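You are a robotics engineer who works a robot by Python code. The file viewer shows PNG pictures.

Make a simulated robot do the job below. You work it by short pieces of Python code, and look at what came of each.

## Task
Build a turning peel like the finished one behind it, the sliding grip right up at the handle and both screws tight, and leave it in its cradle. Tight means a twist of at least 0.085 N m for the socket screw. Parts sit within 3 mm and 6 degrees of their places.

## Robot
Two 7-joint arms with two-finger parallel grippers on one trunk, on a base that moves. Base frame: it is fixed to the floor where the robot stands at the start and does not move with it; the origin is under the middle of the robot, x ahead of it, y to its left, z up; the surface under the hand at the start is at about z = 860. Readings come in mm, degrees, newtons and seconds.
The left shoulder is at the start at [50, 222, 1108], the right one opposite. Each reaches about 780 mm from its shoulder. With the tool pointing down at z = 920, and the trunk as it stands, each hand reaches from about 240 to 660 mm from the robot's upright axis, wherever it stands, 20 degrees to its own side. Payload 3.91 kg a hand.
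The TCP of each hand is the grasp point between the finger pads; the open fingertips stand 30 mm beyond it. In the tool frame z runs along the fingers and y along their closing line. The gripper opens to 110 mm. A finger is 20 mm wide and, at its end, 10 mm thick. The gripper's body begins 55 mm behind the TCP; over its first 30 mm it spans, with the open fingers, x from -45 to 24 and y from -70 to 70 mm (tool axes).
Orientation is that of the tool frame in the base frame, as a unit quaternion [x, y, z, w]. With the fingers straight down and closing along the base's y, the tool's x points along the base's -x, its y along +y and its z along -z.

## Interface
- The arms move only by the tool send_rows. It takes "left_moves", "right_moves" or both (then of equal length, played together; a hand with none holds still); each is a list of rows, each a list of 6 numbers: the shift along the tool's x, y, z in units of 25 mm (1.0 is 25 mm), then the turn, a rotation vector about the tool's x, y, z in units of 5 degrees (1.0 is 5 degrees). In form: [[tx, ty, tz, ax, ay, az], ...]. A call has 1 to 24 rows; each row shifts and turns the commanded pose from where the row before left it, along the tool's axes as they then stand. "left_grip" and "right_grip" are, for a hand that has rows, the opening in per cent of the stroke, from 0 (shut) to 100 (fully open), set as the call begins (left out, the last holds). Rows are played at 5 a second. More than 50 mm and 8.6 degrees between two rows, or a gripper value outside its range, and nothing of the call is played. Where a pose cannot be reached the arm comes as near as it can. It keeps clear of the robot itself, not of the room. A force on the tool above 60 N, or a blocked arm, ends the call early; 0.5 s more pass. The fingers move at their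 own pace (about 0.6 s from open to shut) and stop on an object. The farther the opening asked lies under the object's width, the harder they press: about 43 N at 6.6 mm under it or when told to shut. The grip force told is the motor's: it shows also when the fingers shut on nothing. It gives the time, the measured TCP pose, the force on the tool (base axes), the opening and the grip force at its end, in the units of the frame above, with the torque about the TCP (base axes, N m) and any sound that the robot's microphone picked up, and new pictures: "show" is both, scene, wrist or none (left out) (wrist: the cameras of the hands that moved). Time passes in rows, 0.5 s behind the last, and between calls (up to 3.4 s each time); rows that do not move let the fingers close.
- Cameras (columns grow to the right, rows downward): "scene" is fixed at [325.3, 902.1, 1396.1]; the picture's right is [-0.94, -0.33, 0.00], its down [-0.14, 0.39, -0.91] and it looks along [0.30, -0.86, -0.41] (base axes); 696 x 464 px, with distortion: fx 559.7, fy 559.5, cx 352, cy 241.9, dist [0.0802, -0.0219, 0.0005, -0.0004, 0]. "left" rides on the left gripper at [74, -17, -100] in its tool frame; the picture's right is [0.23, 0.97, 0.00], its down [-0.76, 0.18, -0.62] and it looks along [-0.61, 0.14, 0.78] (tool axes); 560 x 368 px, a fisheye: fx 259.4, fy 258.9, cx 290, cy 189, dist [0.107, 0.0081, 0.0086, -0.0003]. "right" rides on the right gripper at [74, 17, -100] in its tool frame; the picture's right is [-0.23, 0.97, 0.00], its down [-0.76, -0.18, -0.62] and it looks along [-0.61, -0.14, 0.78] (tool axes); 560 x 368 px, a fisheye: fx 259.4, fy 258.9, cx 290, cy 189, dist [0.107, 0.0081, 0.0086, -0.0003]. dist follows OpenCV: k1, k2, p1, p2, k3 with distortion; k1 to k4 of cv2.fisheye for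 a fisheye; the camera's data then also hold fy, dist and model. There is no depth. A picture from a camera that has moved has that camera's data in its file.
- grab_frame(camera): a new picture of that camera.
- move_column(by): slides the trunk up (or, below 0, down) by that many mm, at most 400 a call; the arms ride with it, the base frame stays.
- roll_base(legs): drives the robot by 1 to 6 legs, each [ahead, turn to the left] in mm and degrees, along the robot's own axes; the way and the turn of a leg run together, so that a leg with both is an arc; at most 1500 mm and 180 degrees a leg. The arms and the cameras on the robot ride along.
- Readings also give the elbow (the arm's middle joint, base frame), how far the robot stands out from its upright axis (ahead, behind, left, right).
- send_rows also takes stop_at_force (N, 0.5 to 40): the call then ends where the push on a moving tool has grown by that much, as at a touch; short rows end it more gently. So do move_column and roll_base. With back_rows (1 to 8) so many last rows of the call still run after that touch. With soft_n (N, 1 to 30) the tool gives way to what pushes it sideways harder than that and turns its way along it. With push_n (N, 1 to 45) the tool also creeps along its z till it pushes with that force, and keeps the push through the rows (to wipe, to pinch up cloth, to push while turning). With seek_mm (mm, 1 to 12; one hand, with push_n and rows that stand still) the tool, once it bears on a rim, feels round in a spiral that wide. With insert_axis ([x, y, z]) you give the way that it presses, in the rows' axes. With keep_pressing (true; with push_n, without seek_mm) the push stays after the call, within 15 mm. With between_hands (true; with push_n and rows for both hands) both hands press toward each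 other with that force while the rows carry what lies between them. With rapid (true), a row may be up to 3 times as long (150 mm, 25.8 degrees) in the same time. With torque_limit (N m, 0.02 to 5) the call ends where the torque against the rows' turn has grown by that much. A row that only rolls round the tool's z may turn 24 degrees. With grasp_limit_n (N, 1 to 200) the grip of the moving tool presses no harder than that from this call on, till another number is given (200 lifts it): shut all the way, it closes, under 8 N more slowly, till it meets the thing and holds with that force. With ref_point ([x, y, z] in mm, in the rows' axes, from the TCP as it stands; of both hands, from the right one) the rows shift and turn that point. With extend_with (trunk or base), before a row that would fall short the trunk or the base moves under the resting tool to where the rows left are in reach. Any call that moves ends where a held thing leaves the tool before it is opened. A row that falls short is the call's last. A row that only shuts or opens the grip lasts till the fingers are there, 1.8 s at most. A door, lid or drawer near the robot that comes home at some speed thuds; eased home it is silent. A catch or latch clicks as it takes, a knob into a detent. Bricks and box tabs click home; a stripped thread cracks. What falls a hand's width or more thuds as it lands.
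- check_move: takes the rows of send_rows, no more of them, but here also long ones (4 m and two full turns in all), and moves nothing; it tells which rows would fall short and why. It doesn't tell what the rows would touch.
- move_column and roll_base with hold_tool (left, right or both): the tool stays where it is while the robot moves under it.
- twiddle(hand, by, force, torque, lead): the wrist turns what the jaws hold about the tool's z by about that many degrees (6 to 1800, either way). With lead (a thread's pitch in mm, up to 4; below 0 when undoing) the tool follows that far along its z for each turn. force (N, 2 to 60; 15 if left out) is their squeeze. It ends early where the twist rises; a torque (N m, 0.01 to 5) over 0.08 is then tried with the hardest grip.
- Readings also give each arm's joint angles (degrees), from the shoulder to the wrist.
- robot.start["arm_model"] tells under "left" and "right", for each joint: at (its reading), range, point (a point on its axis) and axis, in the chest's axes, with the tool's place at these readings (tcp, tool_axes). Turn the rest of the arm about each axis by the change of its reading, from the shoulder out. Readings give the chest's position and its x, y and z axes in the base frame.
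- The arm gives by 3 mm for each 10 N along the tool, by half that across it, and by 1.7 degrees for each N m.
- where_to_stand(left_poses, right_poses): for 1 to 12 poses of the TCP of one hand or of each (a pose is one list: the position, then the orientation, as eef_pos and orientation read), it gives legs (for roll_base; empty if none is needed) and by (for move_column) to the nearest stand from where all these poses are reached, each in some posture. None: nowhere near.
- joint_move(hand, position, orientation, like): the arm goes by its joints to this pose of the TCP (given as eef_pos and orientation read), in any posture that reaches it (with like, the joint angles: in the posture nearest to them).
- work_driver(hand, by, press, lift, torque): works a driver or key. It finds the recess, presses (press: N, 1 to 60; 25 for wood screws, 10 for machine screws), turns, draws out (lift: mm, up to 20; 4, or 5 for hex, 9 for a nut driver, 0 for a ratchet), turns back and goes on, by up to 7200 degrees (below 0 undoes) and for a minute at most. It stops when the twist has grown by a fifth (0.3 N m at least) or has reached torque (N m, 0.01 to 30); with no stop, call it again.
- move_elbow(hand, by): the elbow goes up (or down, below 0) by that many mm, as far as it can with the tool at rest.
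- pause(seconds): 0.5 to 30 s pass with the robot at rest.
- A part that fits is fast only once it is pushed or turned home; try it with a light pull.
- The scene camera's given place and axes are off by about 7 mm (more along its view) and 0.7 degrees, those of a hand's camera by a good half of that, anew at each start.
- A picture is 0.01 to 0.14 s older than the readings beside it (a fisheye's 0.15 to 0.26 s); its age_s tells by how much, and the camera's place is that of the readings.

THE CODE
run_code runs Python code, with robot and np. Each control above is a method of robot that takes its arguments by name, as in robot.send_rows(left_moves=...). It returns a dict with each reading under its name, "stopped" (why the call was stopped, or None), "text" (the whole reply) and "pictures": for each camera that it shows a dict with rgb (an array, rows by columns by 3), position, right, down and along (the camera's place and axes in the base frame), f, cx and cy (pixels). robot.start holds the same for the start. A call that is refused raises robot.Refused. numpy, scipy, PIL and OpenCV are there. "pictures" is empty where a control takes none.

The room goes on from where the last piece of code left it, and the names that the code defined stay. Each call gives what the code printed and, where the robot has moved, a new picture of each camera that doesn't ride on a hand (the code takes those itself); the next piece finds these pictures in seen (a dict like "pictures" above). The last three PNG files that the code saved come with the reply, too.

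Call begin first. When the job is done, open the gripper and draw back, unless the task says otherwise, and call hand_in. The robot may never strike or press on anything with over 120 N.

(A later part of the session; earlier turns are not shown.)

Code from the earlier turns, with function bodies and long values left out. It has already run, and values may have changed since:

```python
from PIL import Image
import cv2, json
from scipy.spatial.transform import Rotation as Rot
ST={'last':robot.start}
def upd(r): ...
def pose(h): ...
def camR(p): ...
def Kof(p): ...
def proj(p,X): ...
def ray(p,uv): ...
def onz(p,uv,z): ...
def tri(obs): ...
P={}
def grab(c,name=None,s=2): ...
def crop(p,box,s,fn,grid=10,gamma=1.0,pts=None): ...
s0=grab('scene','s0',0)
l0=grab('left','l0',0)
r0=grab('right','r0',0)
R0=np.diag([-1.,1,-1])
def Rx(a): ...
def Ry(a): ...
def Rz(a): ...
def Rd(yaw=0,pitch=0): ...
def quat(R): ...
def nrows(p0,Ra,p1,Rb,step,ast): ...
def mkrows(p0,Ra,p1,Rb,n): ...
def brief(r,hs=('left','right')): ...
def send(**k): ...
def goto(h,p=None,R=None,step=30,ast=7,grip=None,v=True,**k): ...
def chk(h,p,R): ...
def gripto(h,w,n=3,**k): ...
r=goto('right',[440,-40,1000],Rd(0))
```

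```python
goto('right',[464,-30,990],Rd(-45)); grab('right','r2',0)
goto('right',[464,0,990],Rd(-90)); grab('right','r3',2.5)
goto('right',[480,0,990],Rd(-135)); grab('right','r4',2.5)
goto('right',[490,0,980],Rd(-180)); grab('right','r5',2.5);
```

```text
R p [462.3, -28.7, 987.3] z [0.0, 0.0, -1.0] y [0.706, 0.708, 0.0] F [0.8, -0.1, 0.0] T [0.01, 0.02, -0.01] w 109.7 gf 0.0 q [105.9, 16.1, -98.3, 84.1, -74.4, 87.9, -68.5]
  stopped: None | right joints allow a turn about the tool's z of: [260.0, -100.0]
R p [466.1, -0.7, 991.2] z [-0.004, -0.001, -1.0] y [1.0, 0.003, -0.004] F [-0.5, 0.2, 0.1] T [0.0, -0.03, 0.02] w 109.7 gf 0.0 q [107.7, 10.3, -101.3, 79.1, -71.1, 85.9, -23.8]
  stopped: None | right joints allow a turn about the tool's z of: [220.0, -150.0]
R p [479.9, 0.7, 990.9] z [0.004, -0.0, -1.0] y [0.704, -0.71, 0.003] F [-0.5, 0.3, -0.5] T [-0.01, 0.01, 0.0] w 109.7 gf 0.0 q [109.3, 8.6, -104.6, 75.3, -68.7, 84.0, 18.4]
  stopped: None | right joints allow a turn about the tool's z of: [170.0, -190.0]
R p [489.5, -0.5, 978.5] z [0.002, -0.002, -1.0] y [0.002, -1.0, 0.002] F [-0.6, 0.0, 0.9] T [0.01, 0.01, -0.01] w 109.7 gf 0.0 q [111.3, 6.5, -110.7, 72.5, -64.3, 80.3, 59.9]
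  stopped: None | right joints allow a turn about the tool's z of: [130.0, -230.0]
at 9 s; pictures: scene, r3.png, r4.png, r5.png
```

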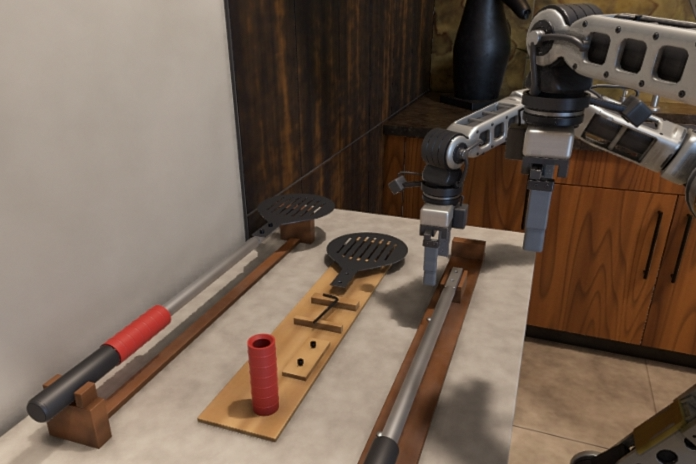

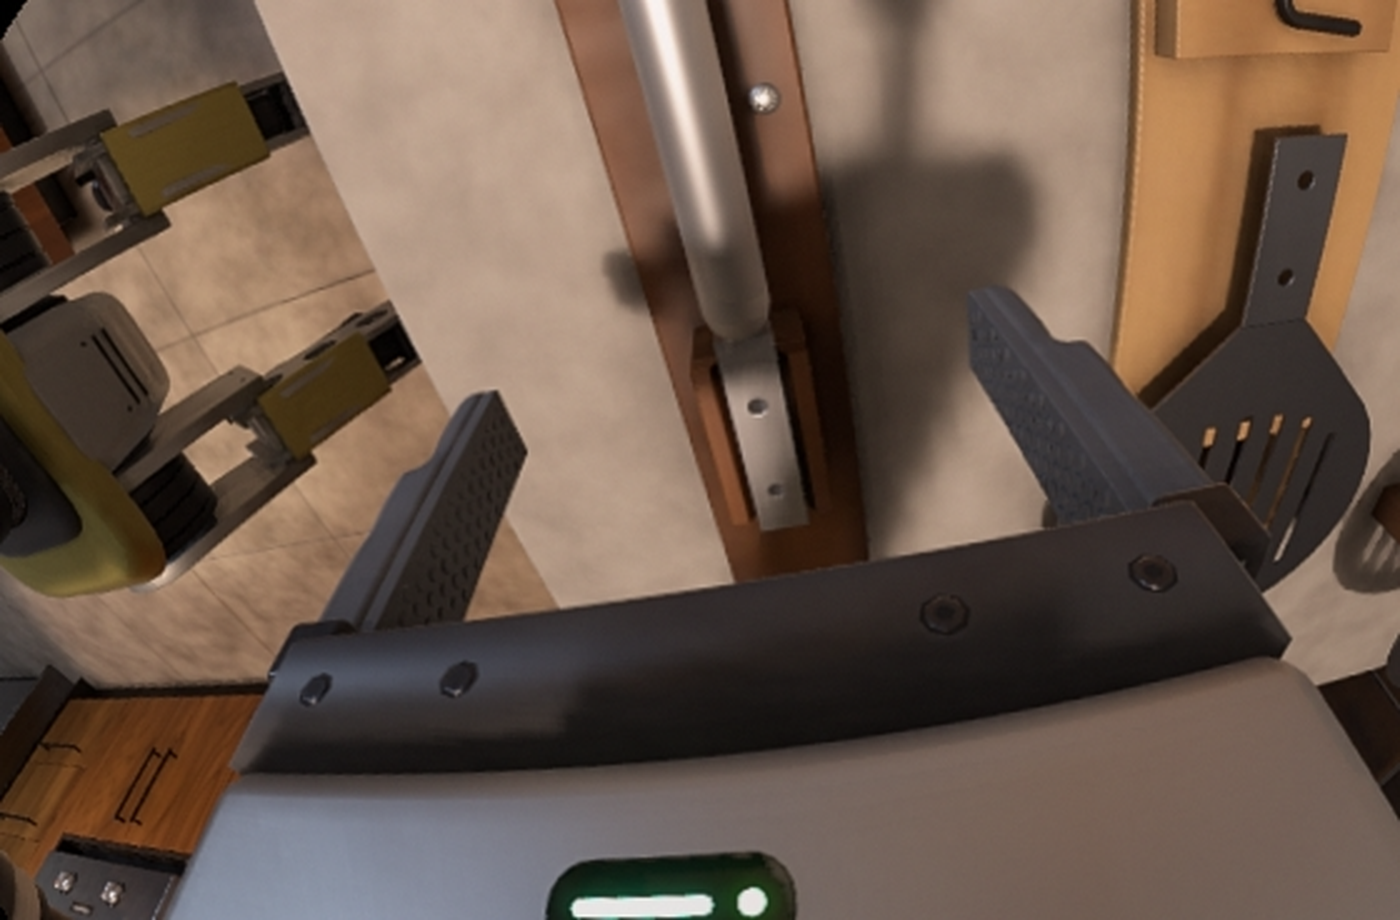

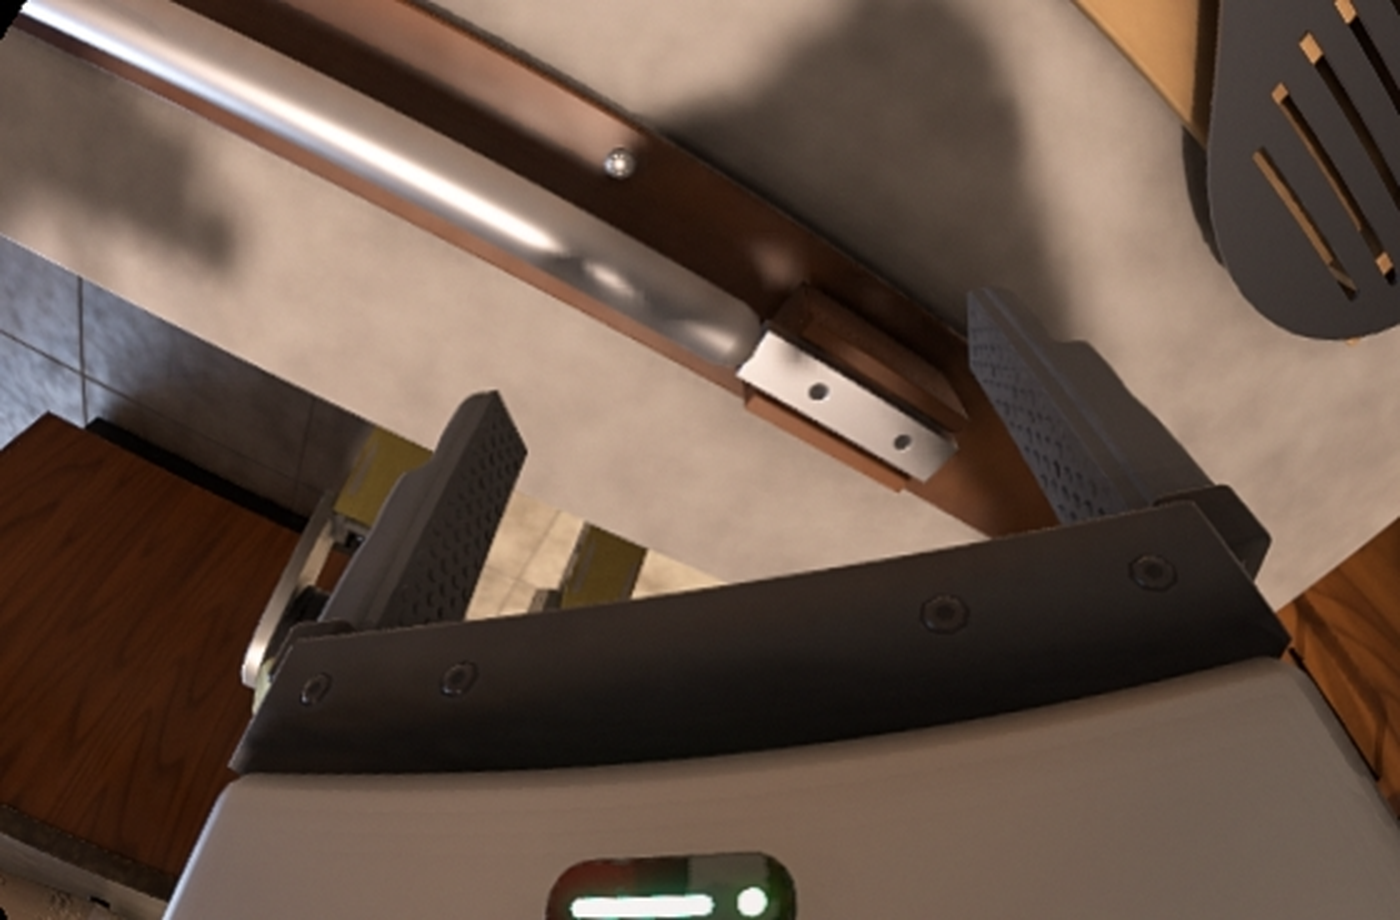

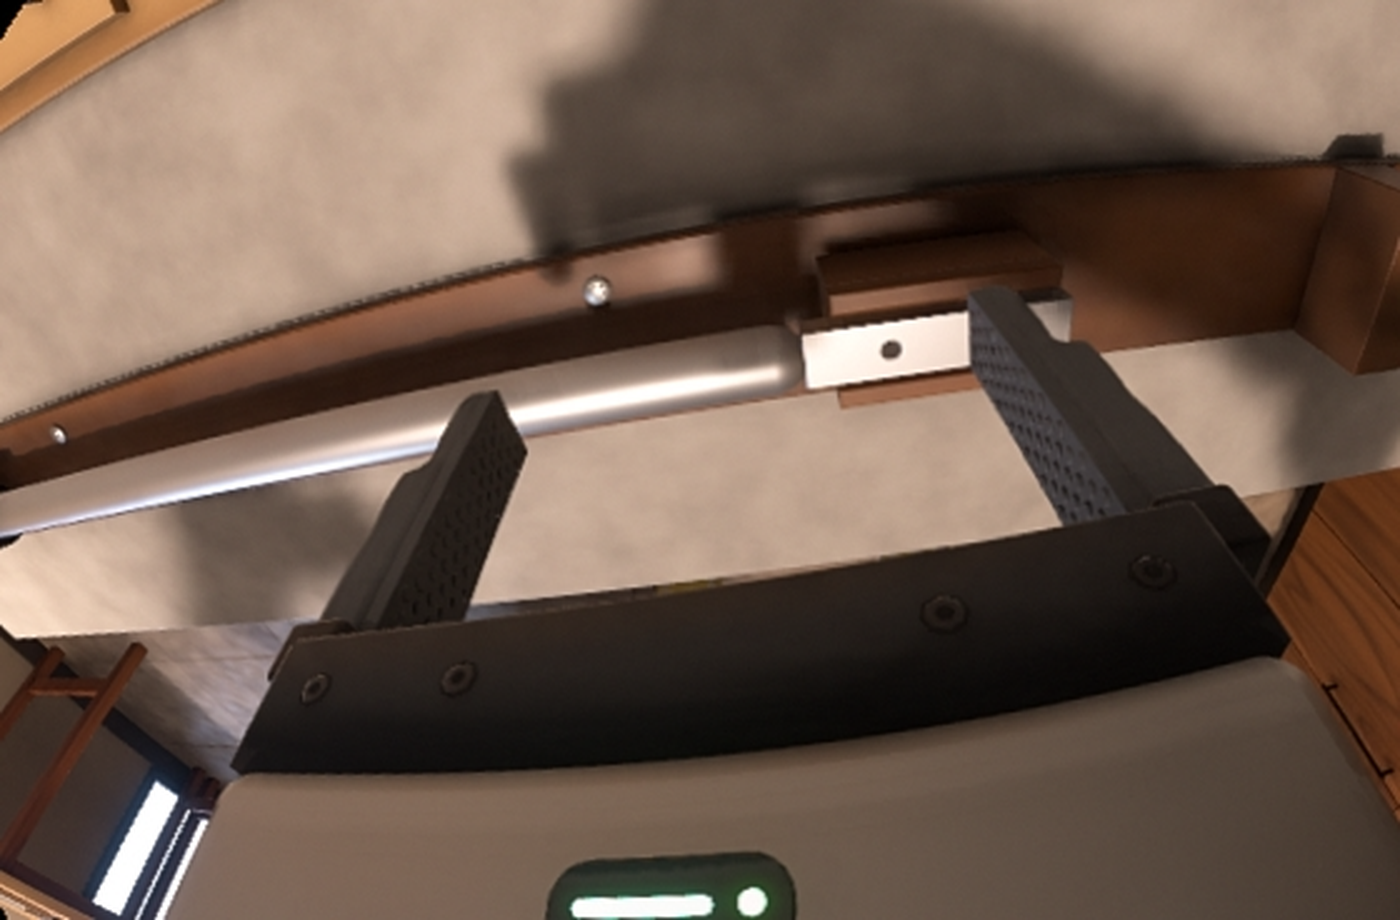

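```python
goto('right',[420,-150,1050],Rd(-130)); grab('right','r6',2.5)
r=goto('right',[330,-250,1050],Rd(-180,0)); grab('right','r7',2.5); print(r['stands out'])
```

```text
R p [421.6, -148.5, 1046.8] z [-0.005, 0.006, -1.0] y [0.769, -0.639, -0.008] F [0.7, 0.1, 0.0] T [-0.02, -0.05, 0.01] w 109.7 gf 0.0 q [120.0, 38.5, -104.0, 101.8, -65.8, 90.4, 10.3]
  stopped: None | right joints allow a turn about the tool's z of: [180.0, -180.0]
R p [326.6, -252.4, 1051.4] z [0.006, -0.0, -1.0] y [-0.008, -1.0, -0.0] F [0.1, 1.0, -0.1] T [0.02, -0.02, 0.0] w 109.7 gf 0.0 q [133.3, 64.9, -110.1, 124.4, -64.8, 96.2, 58.1]
  stopped: None | right joints allow a turn about the tool's z of: [120.0, -230.0]
[427.0, 293.0, 495.0, 550.0]
at 13 s; pictures: scene, r6.png, r7.png
```

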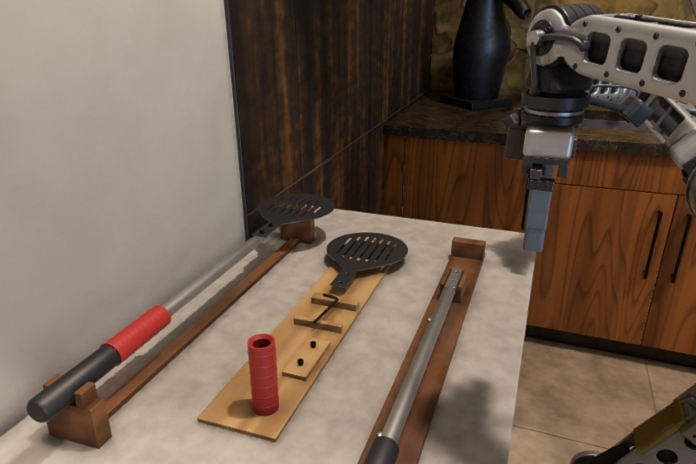

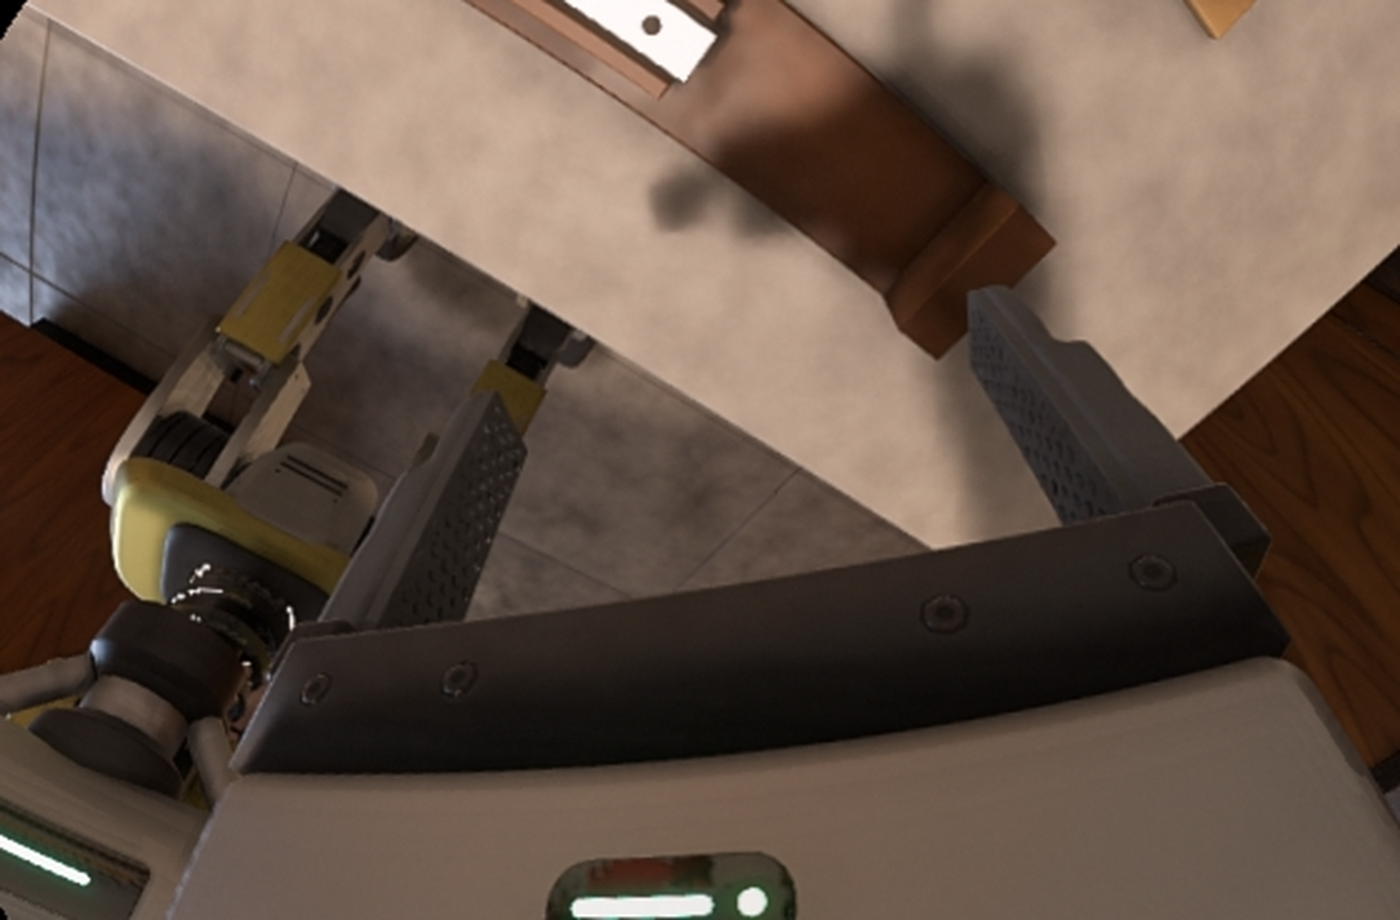

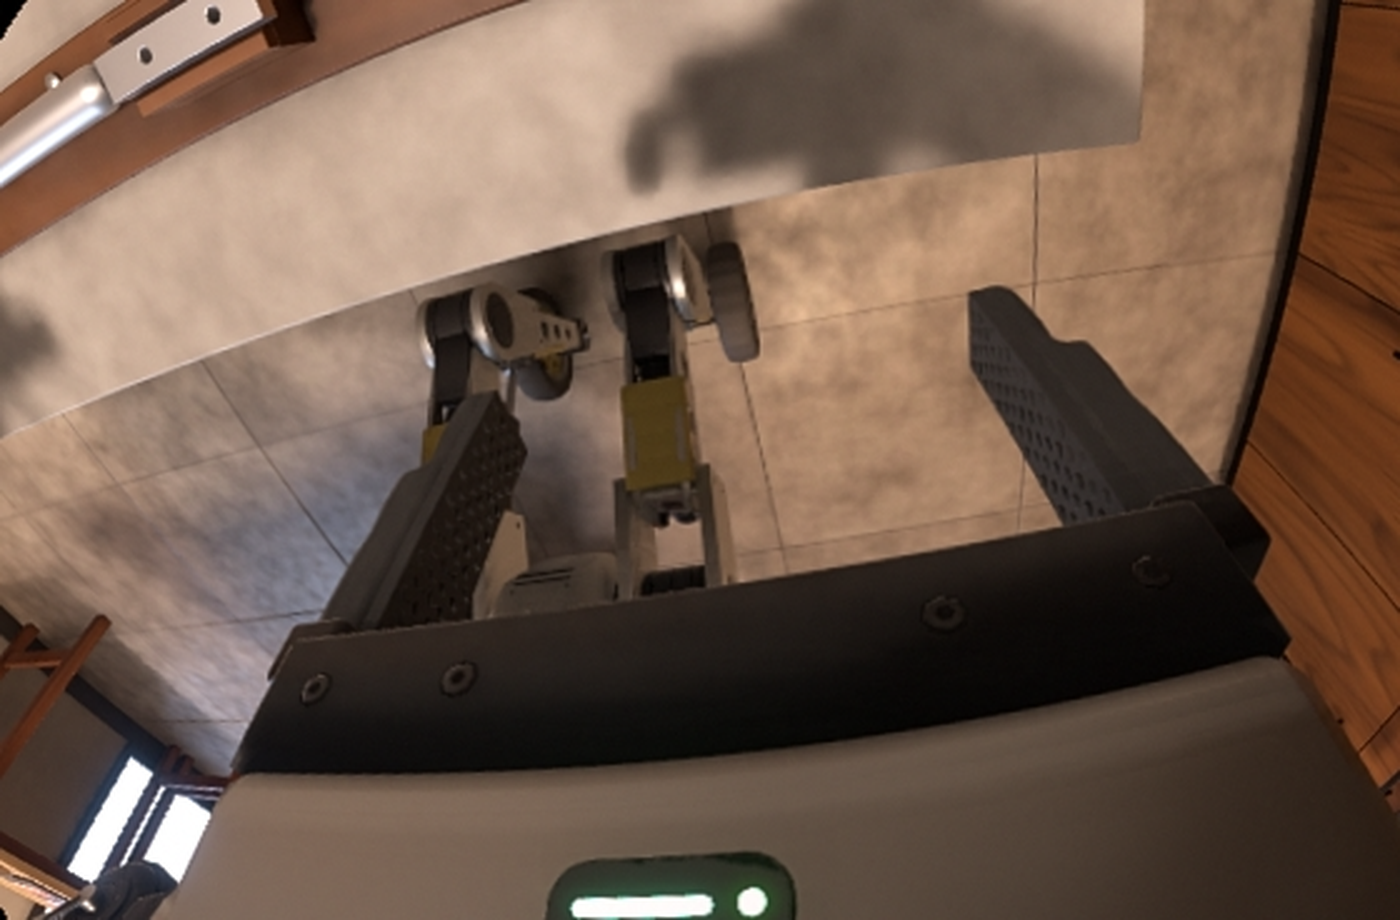

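```python
for uv in [(357,52),(156,10),(156,20),(530,123)]: print(uv,onz(l0,uv,0))
print('knee',tri([(P['r7'],(256,108)),(P['r6'],(220,128))]))
print('pelvis',tri([(P['r7'],(225,228)),(P['r6'],(125,190))]))
for uv in [(0,174),(280,84),(455,57)]: print(onz(P['r7'],uv,860))
goto('right',[400,-150,1080],Rd(-90)); goto('right',[420,-120,1060],Rd(0)); grab('right','r8',0)
crop(l0,(0,0,560,150),2.5,'a.png',gamma=0.7)
```

```text
(357, 52) [375.93 558.84   0.  ]
(156, 10) [ 369.87 -384.68    0.  ]
(156, 20) [ 414.73 -383.1     0.  ]
(530, 123) [ 385.92 1783.4     0.  ]
knee (array([ 204.06, -136.76,  612.98]), [[-4.2, 9.1], [9.2, -3.3]])
pelvis (array([-14.27,  -6.16, 726.97]), [[-0.6, 2.4], [2.0, -1.6]])
[337.06 302.72 860.  ]
[ 324.58 -241.    860.  ]
[ 319.72 -446.57  860.  ]
R p [399.7, -149.9, 1081.7] z [-0.006, -0.006, -1.0] y [1.0, 0.008, -0.006] F [-0.5, -0.4, -0.5] T [0.02, 0.03, 0.01] w 109.7 gf 0.0 q [121.3, 39.5, -98.3, 103.3, -63.7, 96.5, -27.0]
  stopped: None | right joints allow a turn about the tool's z of: [220.0, -150.0]
R p [421.4, -119.2, 1059.1] z [0.002, 0.0, -1.0] y [0.0, 1.0, 0.0] F [-0.8, -0.6, -0.4] T [0.01, -0.01, 0.04] w 109.7 gf 0.0 q [110.7, 33.9, -89.6, 99.1, -71.0, 98.8, -113.1]
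  stopped: None | right joints allow a turn about the tool's z of: [310.0, -60.0]
at 19 s; pictures: scene, a.png
```

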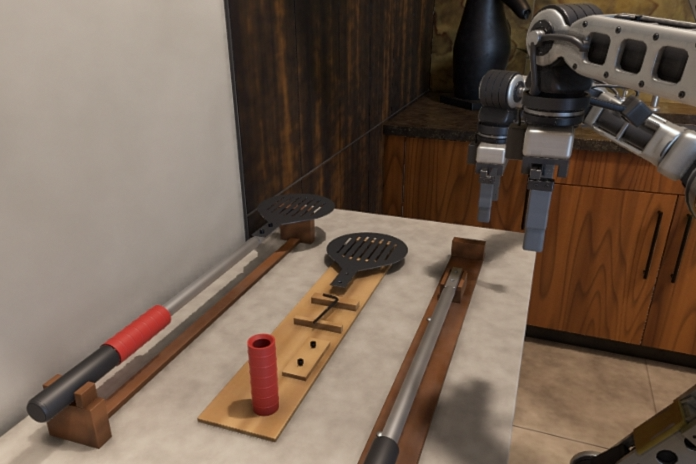

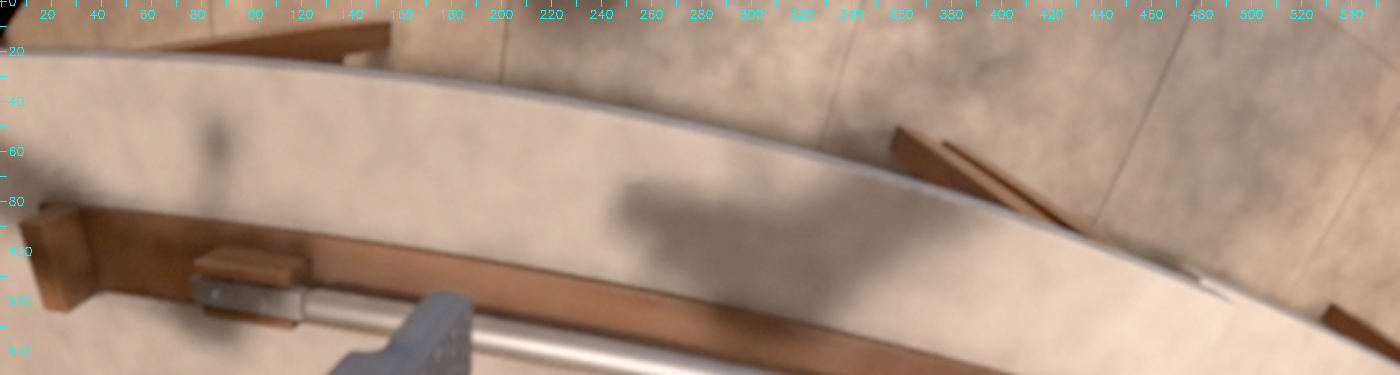

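```python
r=upd(robot.roll_base(legs=[[110,0]])); print(r['text'])
grab('right','r9',2.5); grab('left','l1',2.5);
```

```text
time_s: 20.6
left_eef_pos: [441.7, 228.8, 1168.4]
left_orientation: [0.001, 1.0, 0.0, -0.002]
left_force: [-0.2, 0.9, 0.0]
left_ft_torque: [0.01, -0.04, 0.0]
left_grip_width: 109.9
left_grip_force: 0.0
left_joint angles: [-14.2, 135.5, 45.5, 107.6, 139.2, -95.2, 44.4]
left_elbow: [229.1, 420.8, 1318.6]
right_eef_pos: [531.8, -120.2, 1057.8]
right_orientation: [0.003, 1.0, -0.001, 0.001]
right_force: [0.2, -0.7, -1.2]
right_ft_torque: [0.01, 0.0, -0.03]
right_grip_width: 109.7
right_grip_force: 0.3
right_joint angles: [110.7, 33.9, -89.6, 99.0, -71.1, 98.9, -113.1]
right_elbow: [400.3, -372.4, 1197.1]
trunk travel left (down, up): [-348.0, 135.0]
robot x, y, heading: [111.9, -1.5, -0.1]
stands out: [467.0, 293.0, 495.0, 430.0]
chest position: [109.7, 0.5, 1105.2]
chest axes: [[1.0, -0.0025, -0.0003], [0.0025, 1.0, 0.0], [0.0003, 0.0, 1.0]]
at 21 s; pictures: scene, r9.png, l1.png
```

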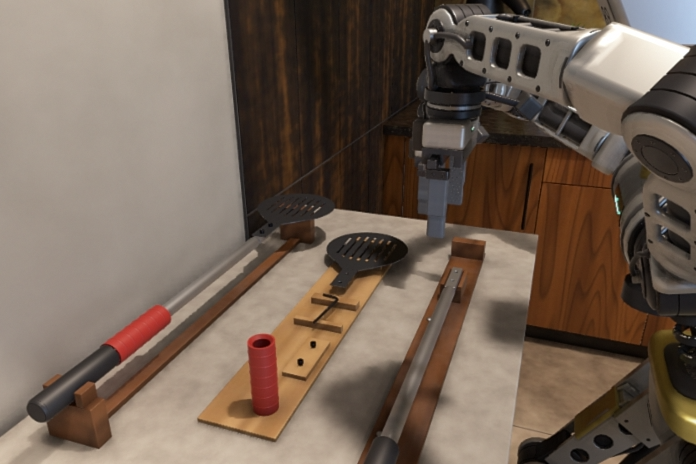

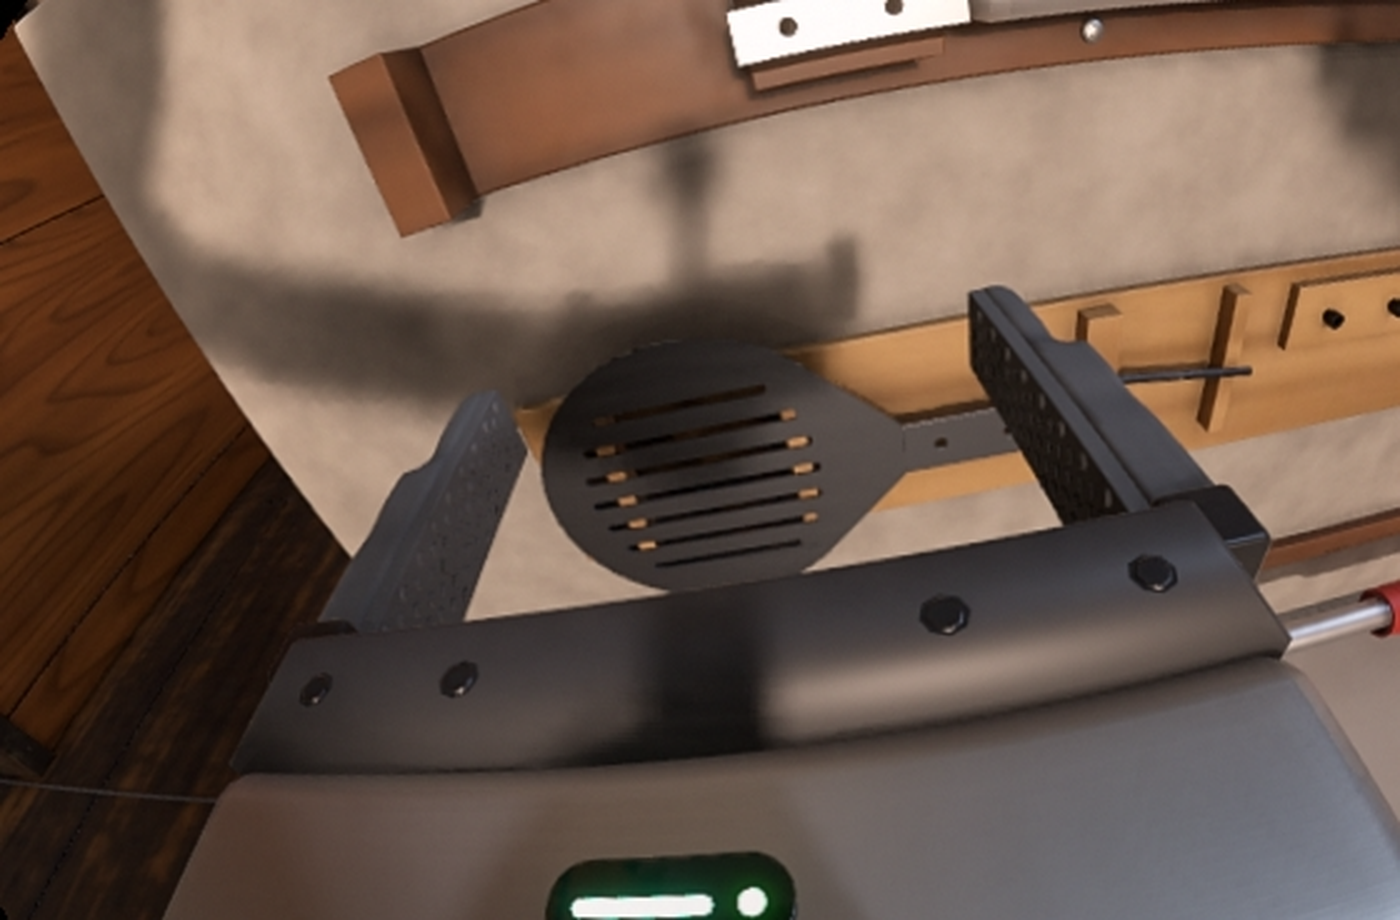

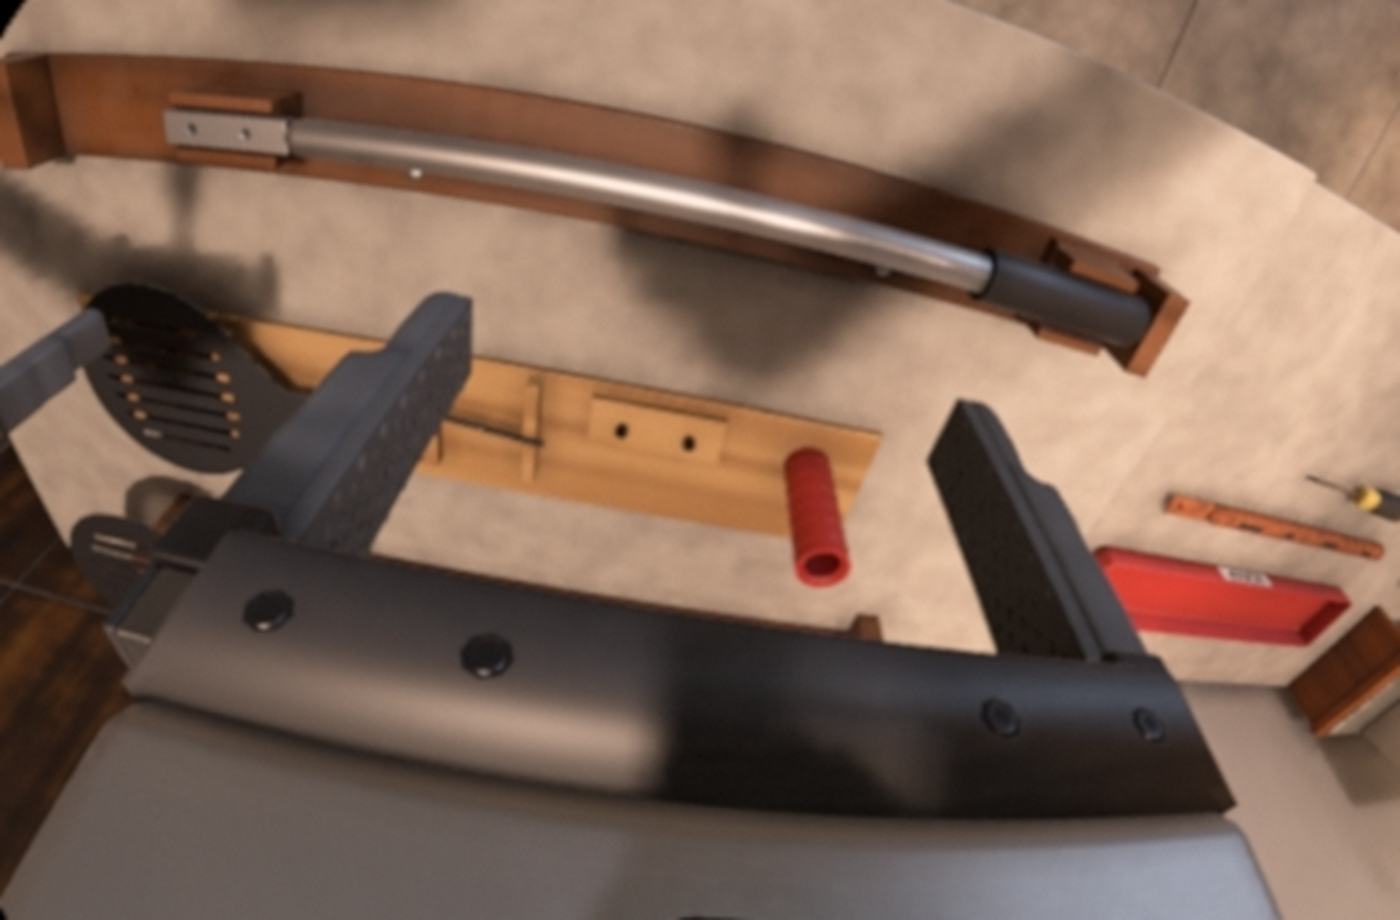

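```python
goto('left',[400,330,1168],Rd(0))
goto('right',[640,-30,970],Rd(0)); grab('right','r10',2.5)
goto('right',[630,100,960],Rd(0)); grab('right','r11',2.5)
goto('right',[680,-40,1050],Rd(0,25)); grab('right','r12',2.5);
```

```text
L p [402.4, 330.6, 1168.7] z [-0.002, -0.002, -1.0] y [0.002, 1.0, -0.002] F [0.4, -0.2, 0.0] T [0.02, 0.03, 0.0] w 109.9 gf 0.0 q [0.4, 117.9, 35.2, 110.7, 130.8, -108.5, 36.5]
  stopped: None | left joints allow a turn about the tool's z of: [210.0, -160.0]
R p [639.4, -26.6, 968.3] z [-0.0, -0.002, -1.0] y [0.006, 1.0, -0.002] F [-0.1, 0.2, 0.5] T [0.03, 0.02, 0.04] w 109.7 gf 0.1 q [98.9, 8.3, -94.7, 62.2, -80.7, 91.2, -126.1]
  stopped: None | right joints allow a turn about the tool's z of: [300.0, -40.0]
R p [628.9, 97.3, 960.9] z [-0.002, -0.002, -1.0] y [-0.0, 1.0, -0.002] F [-0.5, 1.2, 1.0] T [0.0, 0.04, 0.01] w 109.7 gf 0.0 q [97.1, -17.0, -94.2, 35.2, -81.0, 92.1, -128.1]
  stopped: None | right joints allow a turn about the tool's z of: [300.0, -40.0]
R p [684.2, -41.3, 1051.5] z [0.425, 0.007, -0.905] y [-0.007, 1.0, 0.005] F [-0.3, 0.2, 0.5] T [0.01, 0.02, -0.02] w 109.7 gf 0.1 q [109.4, 14.6, -97.1, 73.9, -92.9, 79.8, -120.4]
  stopped: None | right joints allow a turn about the tool's z of: [290.0, -50.0]
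at 27 s; pictures: scene, r10.png, r11.png, r12.png
```

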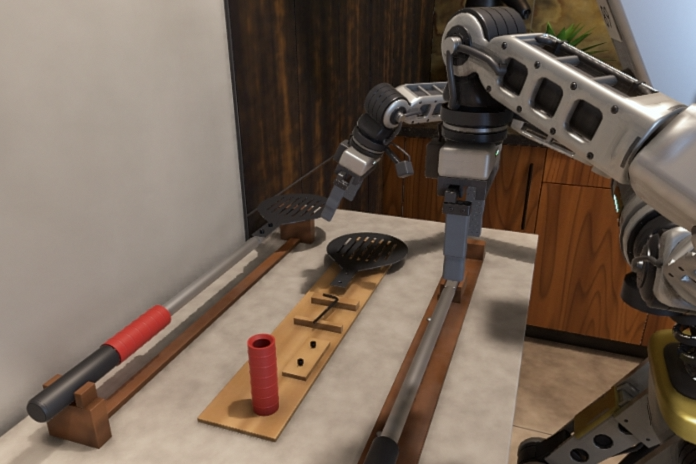

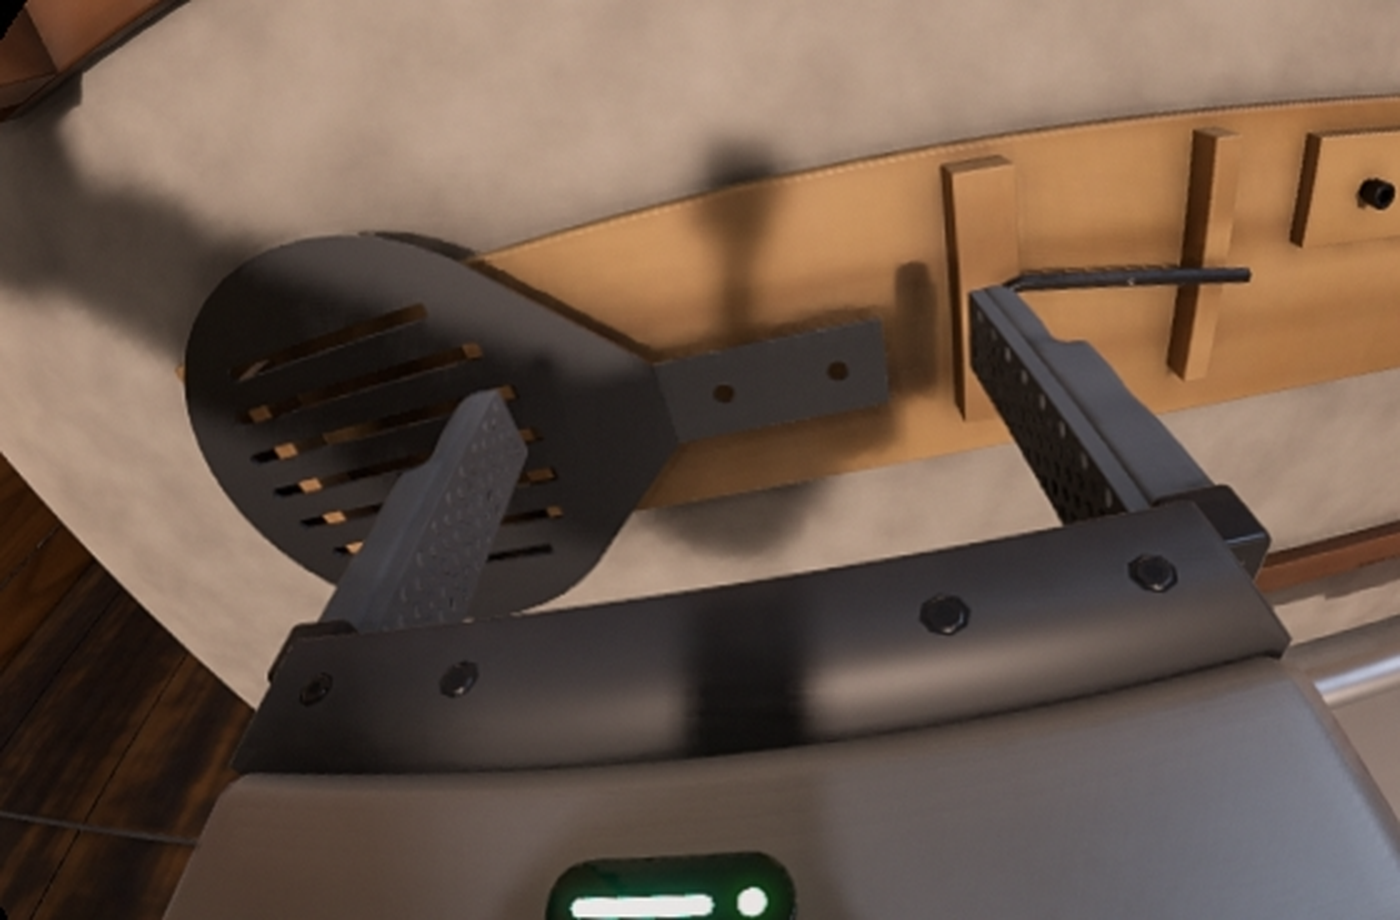

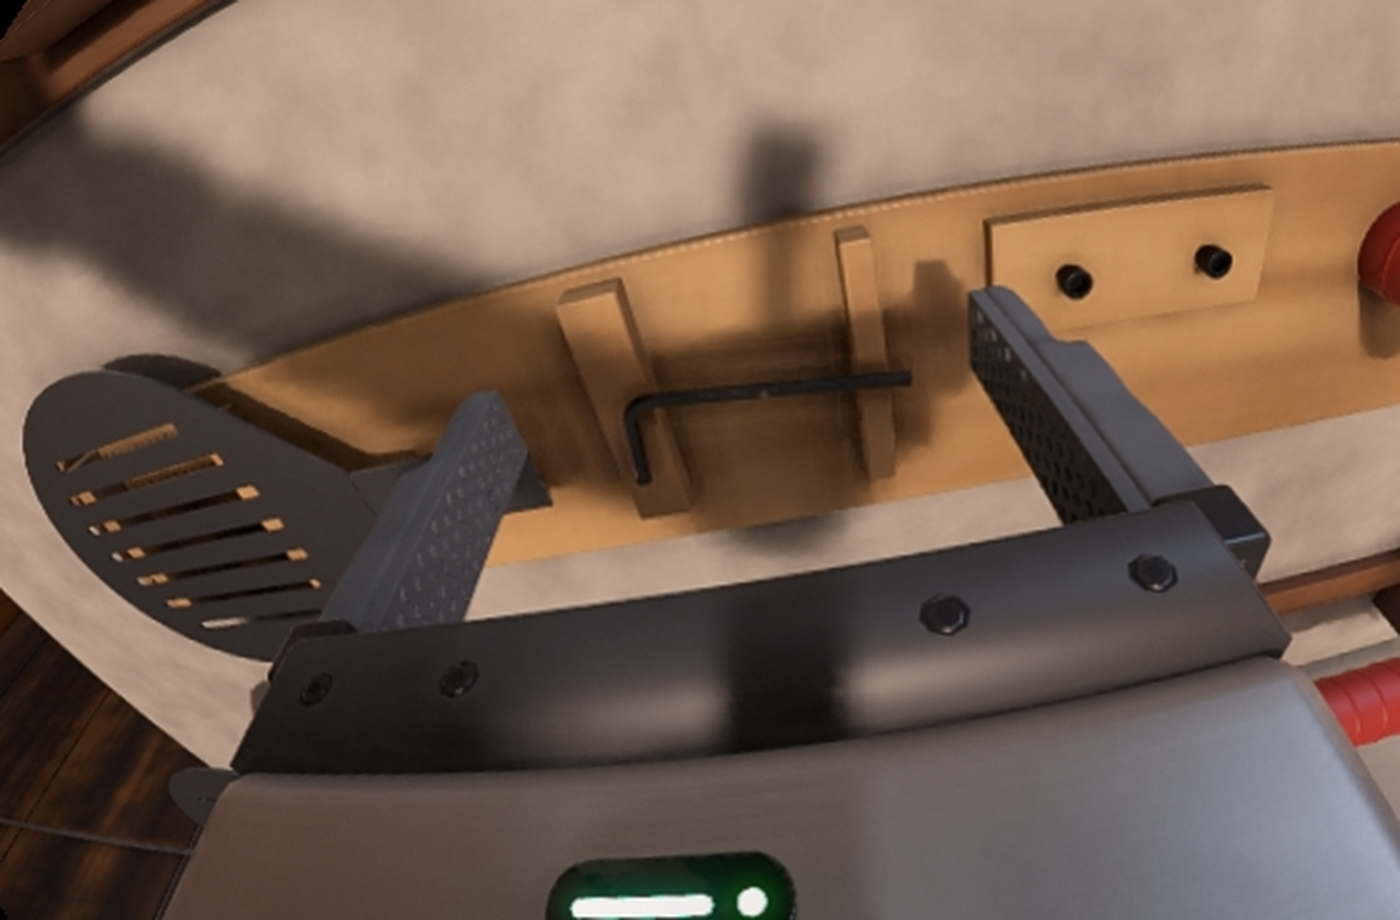

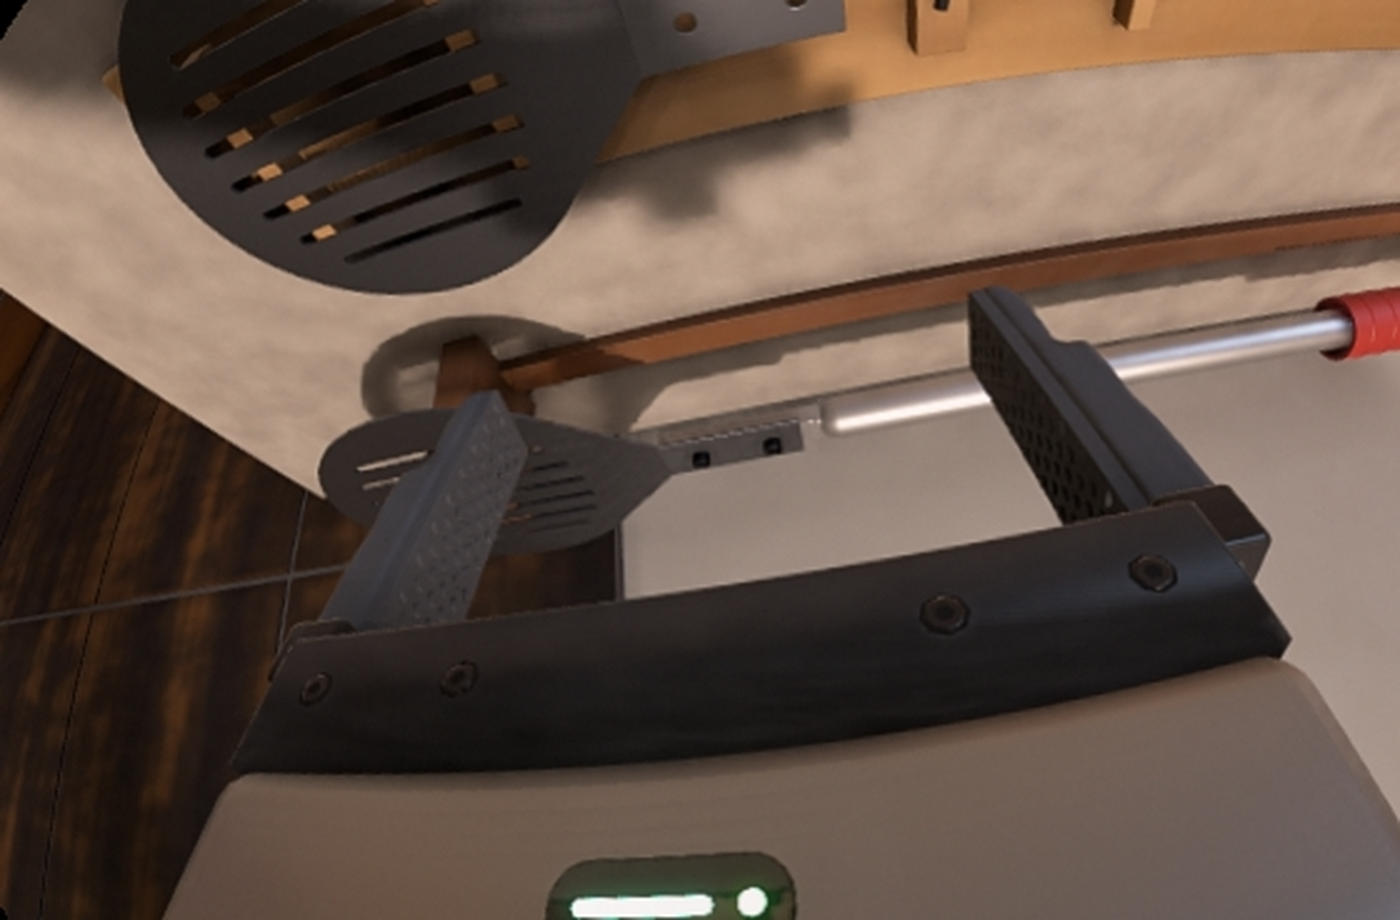

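```python
def n25(u,v): return ((u+.5)/2.5-.5,(v+.5)/2.5-.5)
OB={}
def add(f,**k):
    for n,uv in k.items(): OB[(f,n)]=n25(*uv)
add('A',r1=(627,367),r3=(774,490),r4=(902,442),r6=(652,25),r7=(213,15),r9=(788,27))
add('B',r1=(732,340),r3=(758,406),r4=(819,391),r5=(891,349),r7=(145,55),r9=(894,6))
add('st1',r3=(763,97),r4=(619,163),r5=(597,291),r9=(1092,30))
add('C',r3=(1286,277),r9=(940,442),r10=(723,393),r12=(685,22))
add('D',r3=(1306,179),r10=(838,371))
add('n1',r3=(1276,138),r10=(880,320))
add('n2',r3=(1347,135),r10=(889,402),r11=(552,504),r12=(846,31))
add('post1',r1=(220,389),r6=(938,358),r9=(330,77))
add('post2',r1=(307,513),r6=(1056,243),r9=(402,237))
add('tt1',r1=(566,348),r3=(760,531),r4=(924,482),r6=(684,83),r9=(727,11))
add('tt2',r1=(581,400),r3=(809,524),r4=(958,446),r6=(717,38),r9=(739,67))
add('keytip',r9=(1251,371),r10=(1250,274),r11=(910,377))
for (f,n) in list(OB): pass
for f in sorted(set(k[0] for k in OB)):
    print(f,tri([(P[n],uv) for (g,n),uv in OB.items() if g==f]))
for n in ['r1','r3','r9']:
    p=P[n]; print(p['R'].T@(p['position']-p['tcp']), (p['R'].T@camR(p)).T.round(4).tolist())
```

```text
A (array([465.77, -84.29, 903.2 ]), [[-1.7, -1.6], [1.6, -0.6], [0.4, -1.4], [1.4, -1.3], [-2.7, 3.3], [-2.5, -0.4]])
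B (array([466.08, -46.06, 903.32]), [[-1.2, 0.4], [0.5, -0.2], [0.1, -0.7], [-0.6, -2.6], [-1.9, 3.5], [-2.5, -0.0]])
C (array([677.47, -37.4 , 886.36]), [[2.3, -2.6], [0.2, 0.5], [-2.6, 0.9], [-1.4, -3.1]])
D (array([671.53,   1.7 , 892.83]), [[2.3, -1.1], [-1.9, -1.9]])
keytip (array([668.35, 148.67, 885.87]), [[0.6, -0.3], [-0.9, 0.4], [-0.1, 0.1]])
n1 (array([657.41,  16.64, 891.11]), [[2.7, -1.4], [-2.3, -2.3]])
n2 (array([693.21,  16.55, 886.68]), [[3.1, -3.6], [-2.5, 0.7], [-0.6, 0.9], [-1.3, -3.4]])
post1 (array([ 432.24, -255.02,  900.82]), [[-0.6, -0.1], [-0.8, -0.7], [-0.4, 0.8]])
post2 (array([ 501.39, -254.3 ,  902.38]), [[-0.0, 0.0], [-0.2, -0.3], [-0.3, 0.0]])
st1 (array([488.49,  46.74, 868.58]), [[0.9, -0.4], [-0.4, -0.2], [-0.7, 1.8], [-1.6, 0.5]])
tt1 (array([ 455.38, -102.83,  904.62]), [[-1.4, 1.3], [0.3, -0.4], [-0.8, -0.5], [-0.9, -1.4], [-1.4, -1.0]])
tt2 (array([ 475.04, -103.11,  905.53]), [[-0.0, -0.3], [0.4, -0.0], [0.2, 0.4], [-0.2, -2.0], [-1.3, -1.1]])
[  72.63   15.45 -101.1 ] [[-0.2275, 0.9738, -0.0001], [-0.7619, -0.1781, -0.6228], [-0.6065, -0.1417, 0.7824]]
[ 74.21  16.19 -99.97] [[-0.2284, 0.9736, -0.0013], [-0.7614, -0.1793, -0.6231], [-0.6069, -0.1412, 0.7822]]
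[  74.     16.75 -102.98] [[-0.2285, 0.9736, -0.0022], [-0.7621, -0.1803, -0.6218], [-0.6058, -0.1404, 0.7832]]
at 27 s; pictures: none, as the robot has not moved
```

```python
goto('right',[560,-40,1000],Rd(0))
for i in range(4):
    p=grab('right'); print('cam',p['position'],p['along'], p['R'].T@(p['position']-p['tcp']))
    r=upd(robot.pause(seconds=1)); print(r['right_eef_pos'],r['right_orientation'],r['right_joint angles'],r['chest position'],r['left_eef_pos'],r['right_force'],r['right_ft_torque'])
for i in range(4):
    r=send(right_moves=[[0]*6]*2,show='wrist'); p=r['pictures']['right']; print(r['right_eef_pos'],r['right_orientation'],r['right_joint angles'],r['chest position'],r['left_eef_pos'],p['position'])
```

```text
R p [556.3, -38.1, 1001.5] z [0.002, -0.0, -1.0] y [0.002, 1.0, 0.0] F [0.3, -0.2, -0.2] T [0.01, 0.02, -0.02] w 109.7 gf 0.1 q [105.0, 19.2, -93.7, 89.5, -76.0, 91.3, -110.0]
  stopped: None | right joints allow a turn about the tool's z of: [310.0, -60.0]
cam [ 482.   -21.1 1102.6] [ 0.61 -0.14 -0.78] [  74.13   16.85 -101.25]
[556.8, -38.1, 1001.4] [0.001, 1.0, 0.0, 0.001] [105.0, 19.1, -93.7, 89.3, -75.9, 91.4, -110.2] [109.4, 0.6, 1106.2] [402.4, 330.4, 1168.8] [-0.4, 0.3, 0.9] [-0.02, -0.02, -0.02]
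cam [ 483.5  -20.3 1103.4] [ 0.61 -0.14 -0.78] [  73.13   17.65 -102.15]
[556.8, -38.0, 1001.5] [0.001, 1.0, 0.0, 0.001] [105.0, 19.1, -93.7, 89.3, -75.9, 91.4, -110.2] [109.4, 0.6, 1106.2] [402.4, 330.4, 1168.8] [0.3, 0.3, -0.1] [0.02, -0.03, -0.02]
cam [ 483.5  -20.3 1103.5] [ 0.61 -0.14 -0.78] [  73.13   17.55 -102.15]
[556.8, -38.1, 1001.5] [0.001, 1.0, 0.0, 0.001] [105.0, 19.1, -93.7, 89.3, -75.9, 91.4, -110.2] [109.4, 0.6, 1106.2] [402.4, 330.4, 1168.8] [0.6, -0.5, -0.4] [0.01, 0.03, 0.0]
cam [ 483.5  -20.3 1103.5] [ 0.61 -0.14 -0.78] [  73.13   17.65 -102.15]
[556.8, -38.1, 1001.5] [0.001, 1.0, 0.0, 0.001] [105.0, 19.1, -93.7, 89.3, -75.9, 91.4, -110.2] [109.4, 0.6, 1106.2] [402.4, 330.4, 1168.8] [-0.2, 0.0, -0.8] [0.0, 0.02, 0.01]
[556.8, -38.1, 1001.5] [0.001, 1.0, 0.0, 0.001] [105.0, 19.1, -93.7, 89.3, -75.9, 91.4, -110.2] [109.4, 0.6, 1106.2] [402.4, 330.4, 1168.8] [ 483.5  -20.3 1103.5]
[556.8, -38.1, 1001.5] [0.001, 1.0, 0.0, 0.001] [105.0, 19.1, -93.7, 89.3, -75.9, 91.4, -110.2] [109.4, 0.6, 1106.2] [402.4, 330.4, 1168.8] [ 483.5  -20.3 1103.5]
[556.8, -38.1, 1001.5] [0.001, 1.0, 0.0, 0.001] [105.0, 19.1, -93.7, 89.3, -75.9, 91.4, -110.2] [109.4, 0.6, 1106.2] [402.4, 330.4, 1168.8] [ 483.5  -20.3 1103.5]
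[556.8, -38.1, 1001.5] [0.001, 1.0, 0.0, 0.001] [105.0, 19.1, -93.7, 89.3, -75.9, 91.4, -110.2] [109.4, 0.6, 1106.2] [402.4, 330.4, 1168.8] [ 483.5  -20.3 1103.5]
at 34 s; pictures: scene
```

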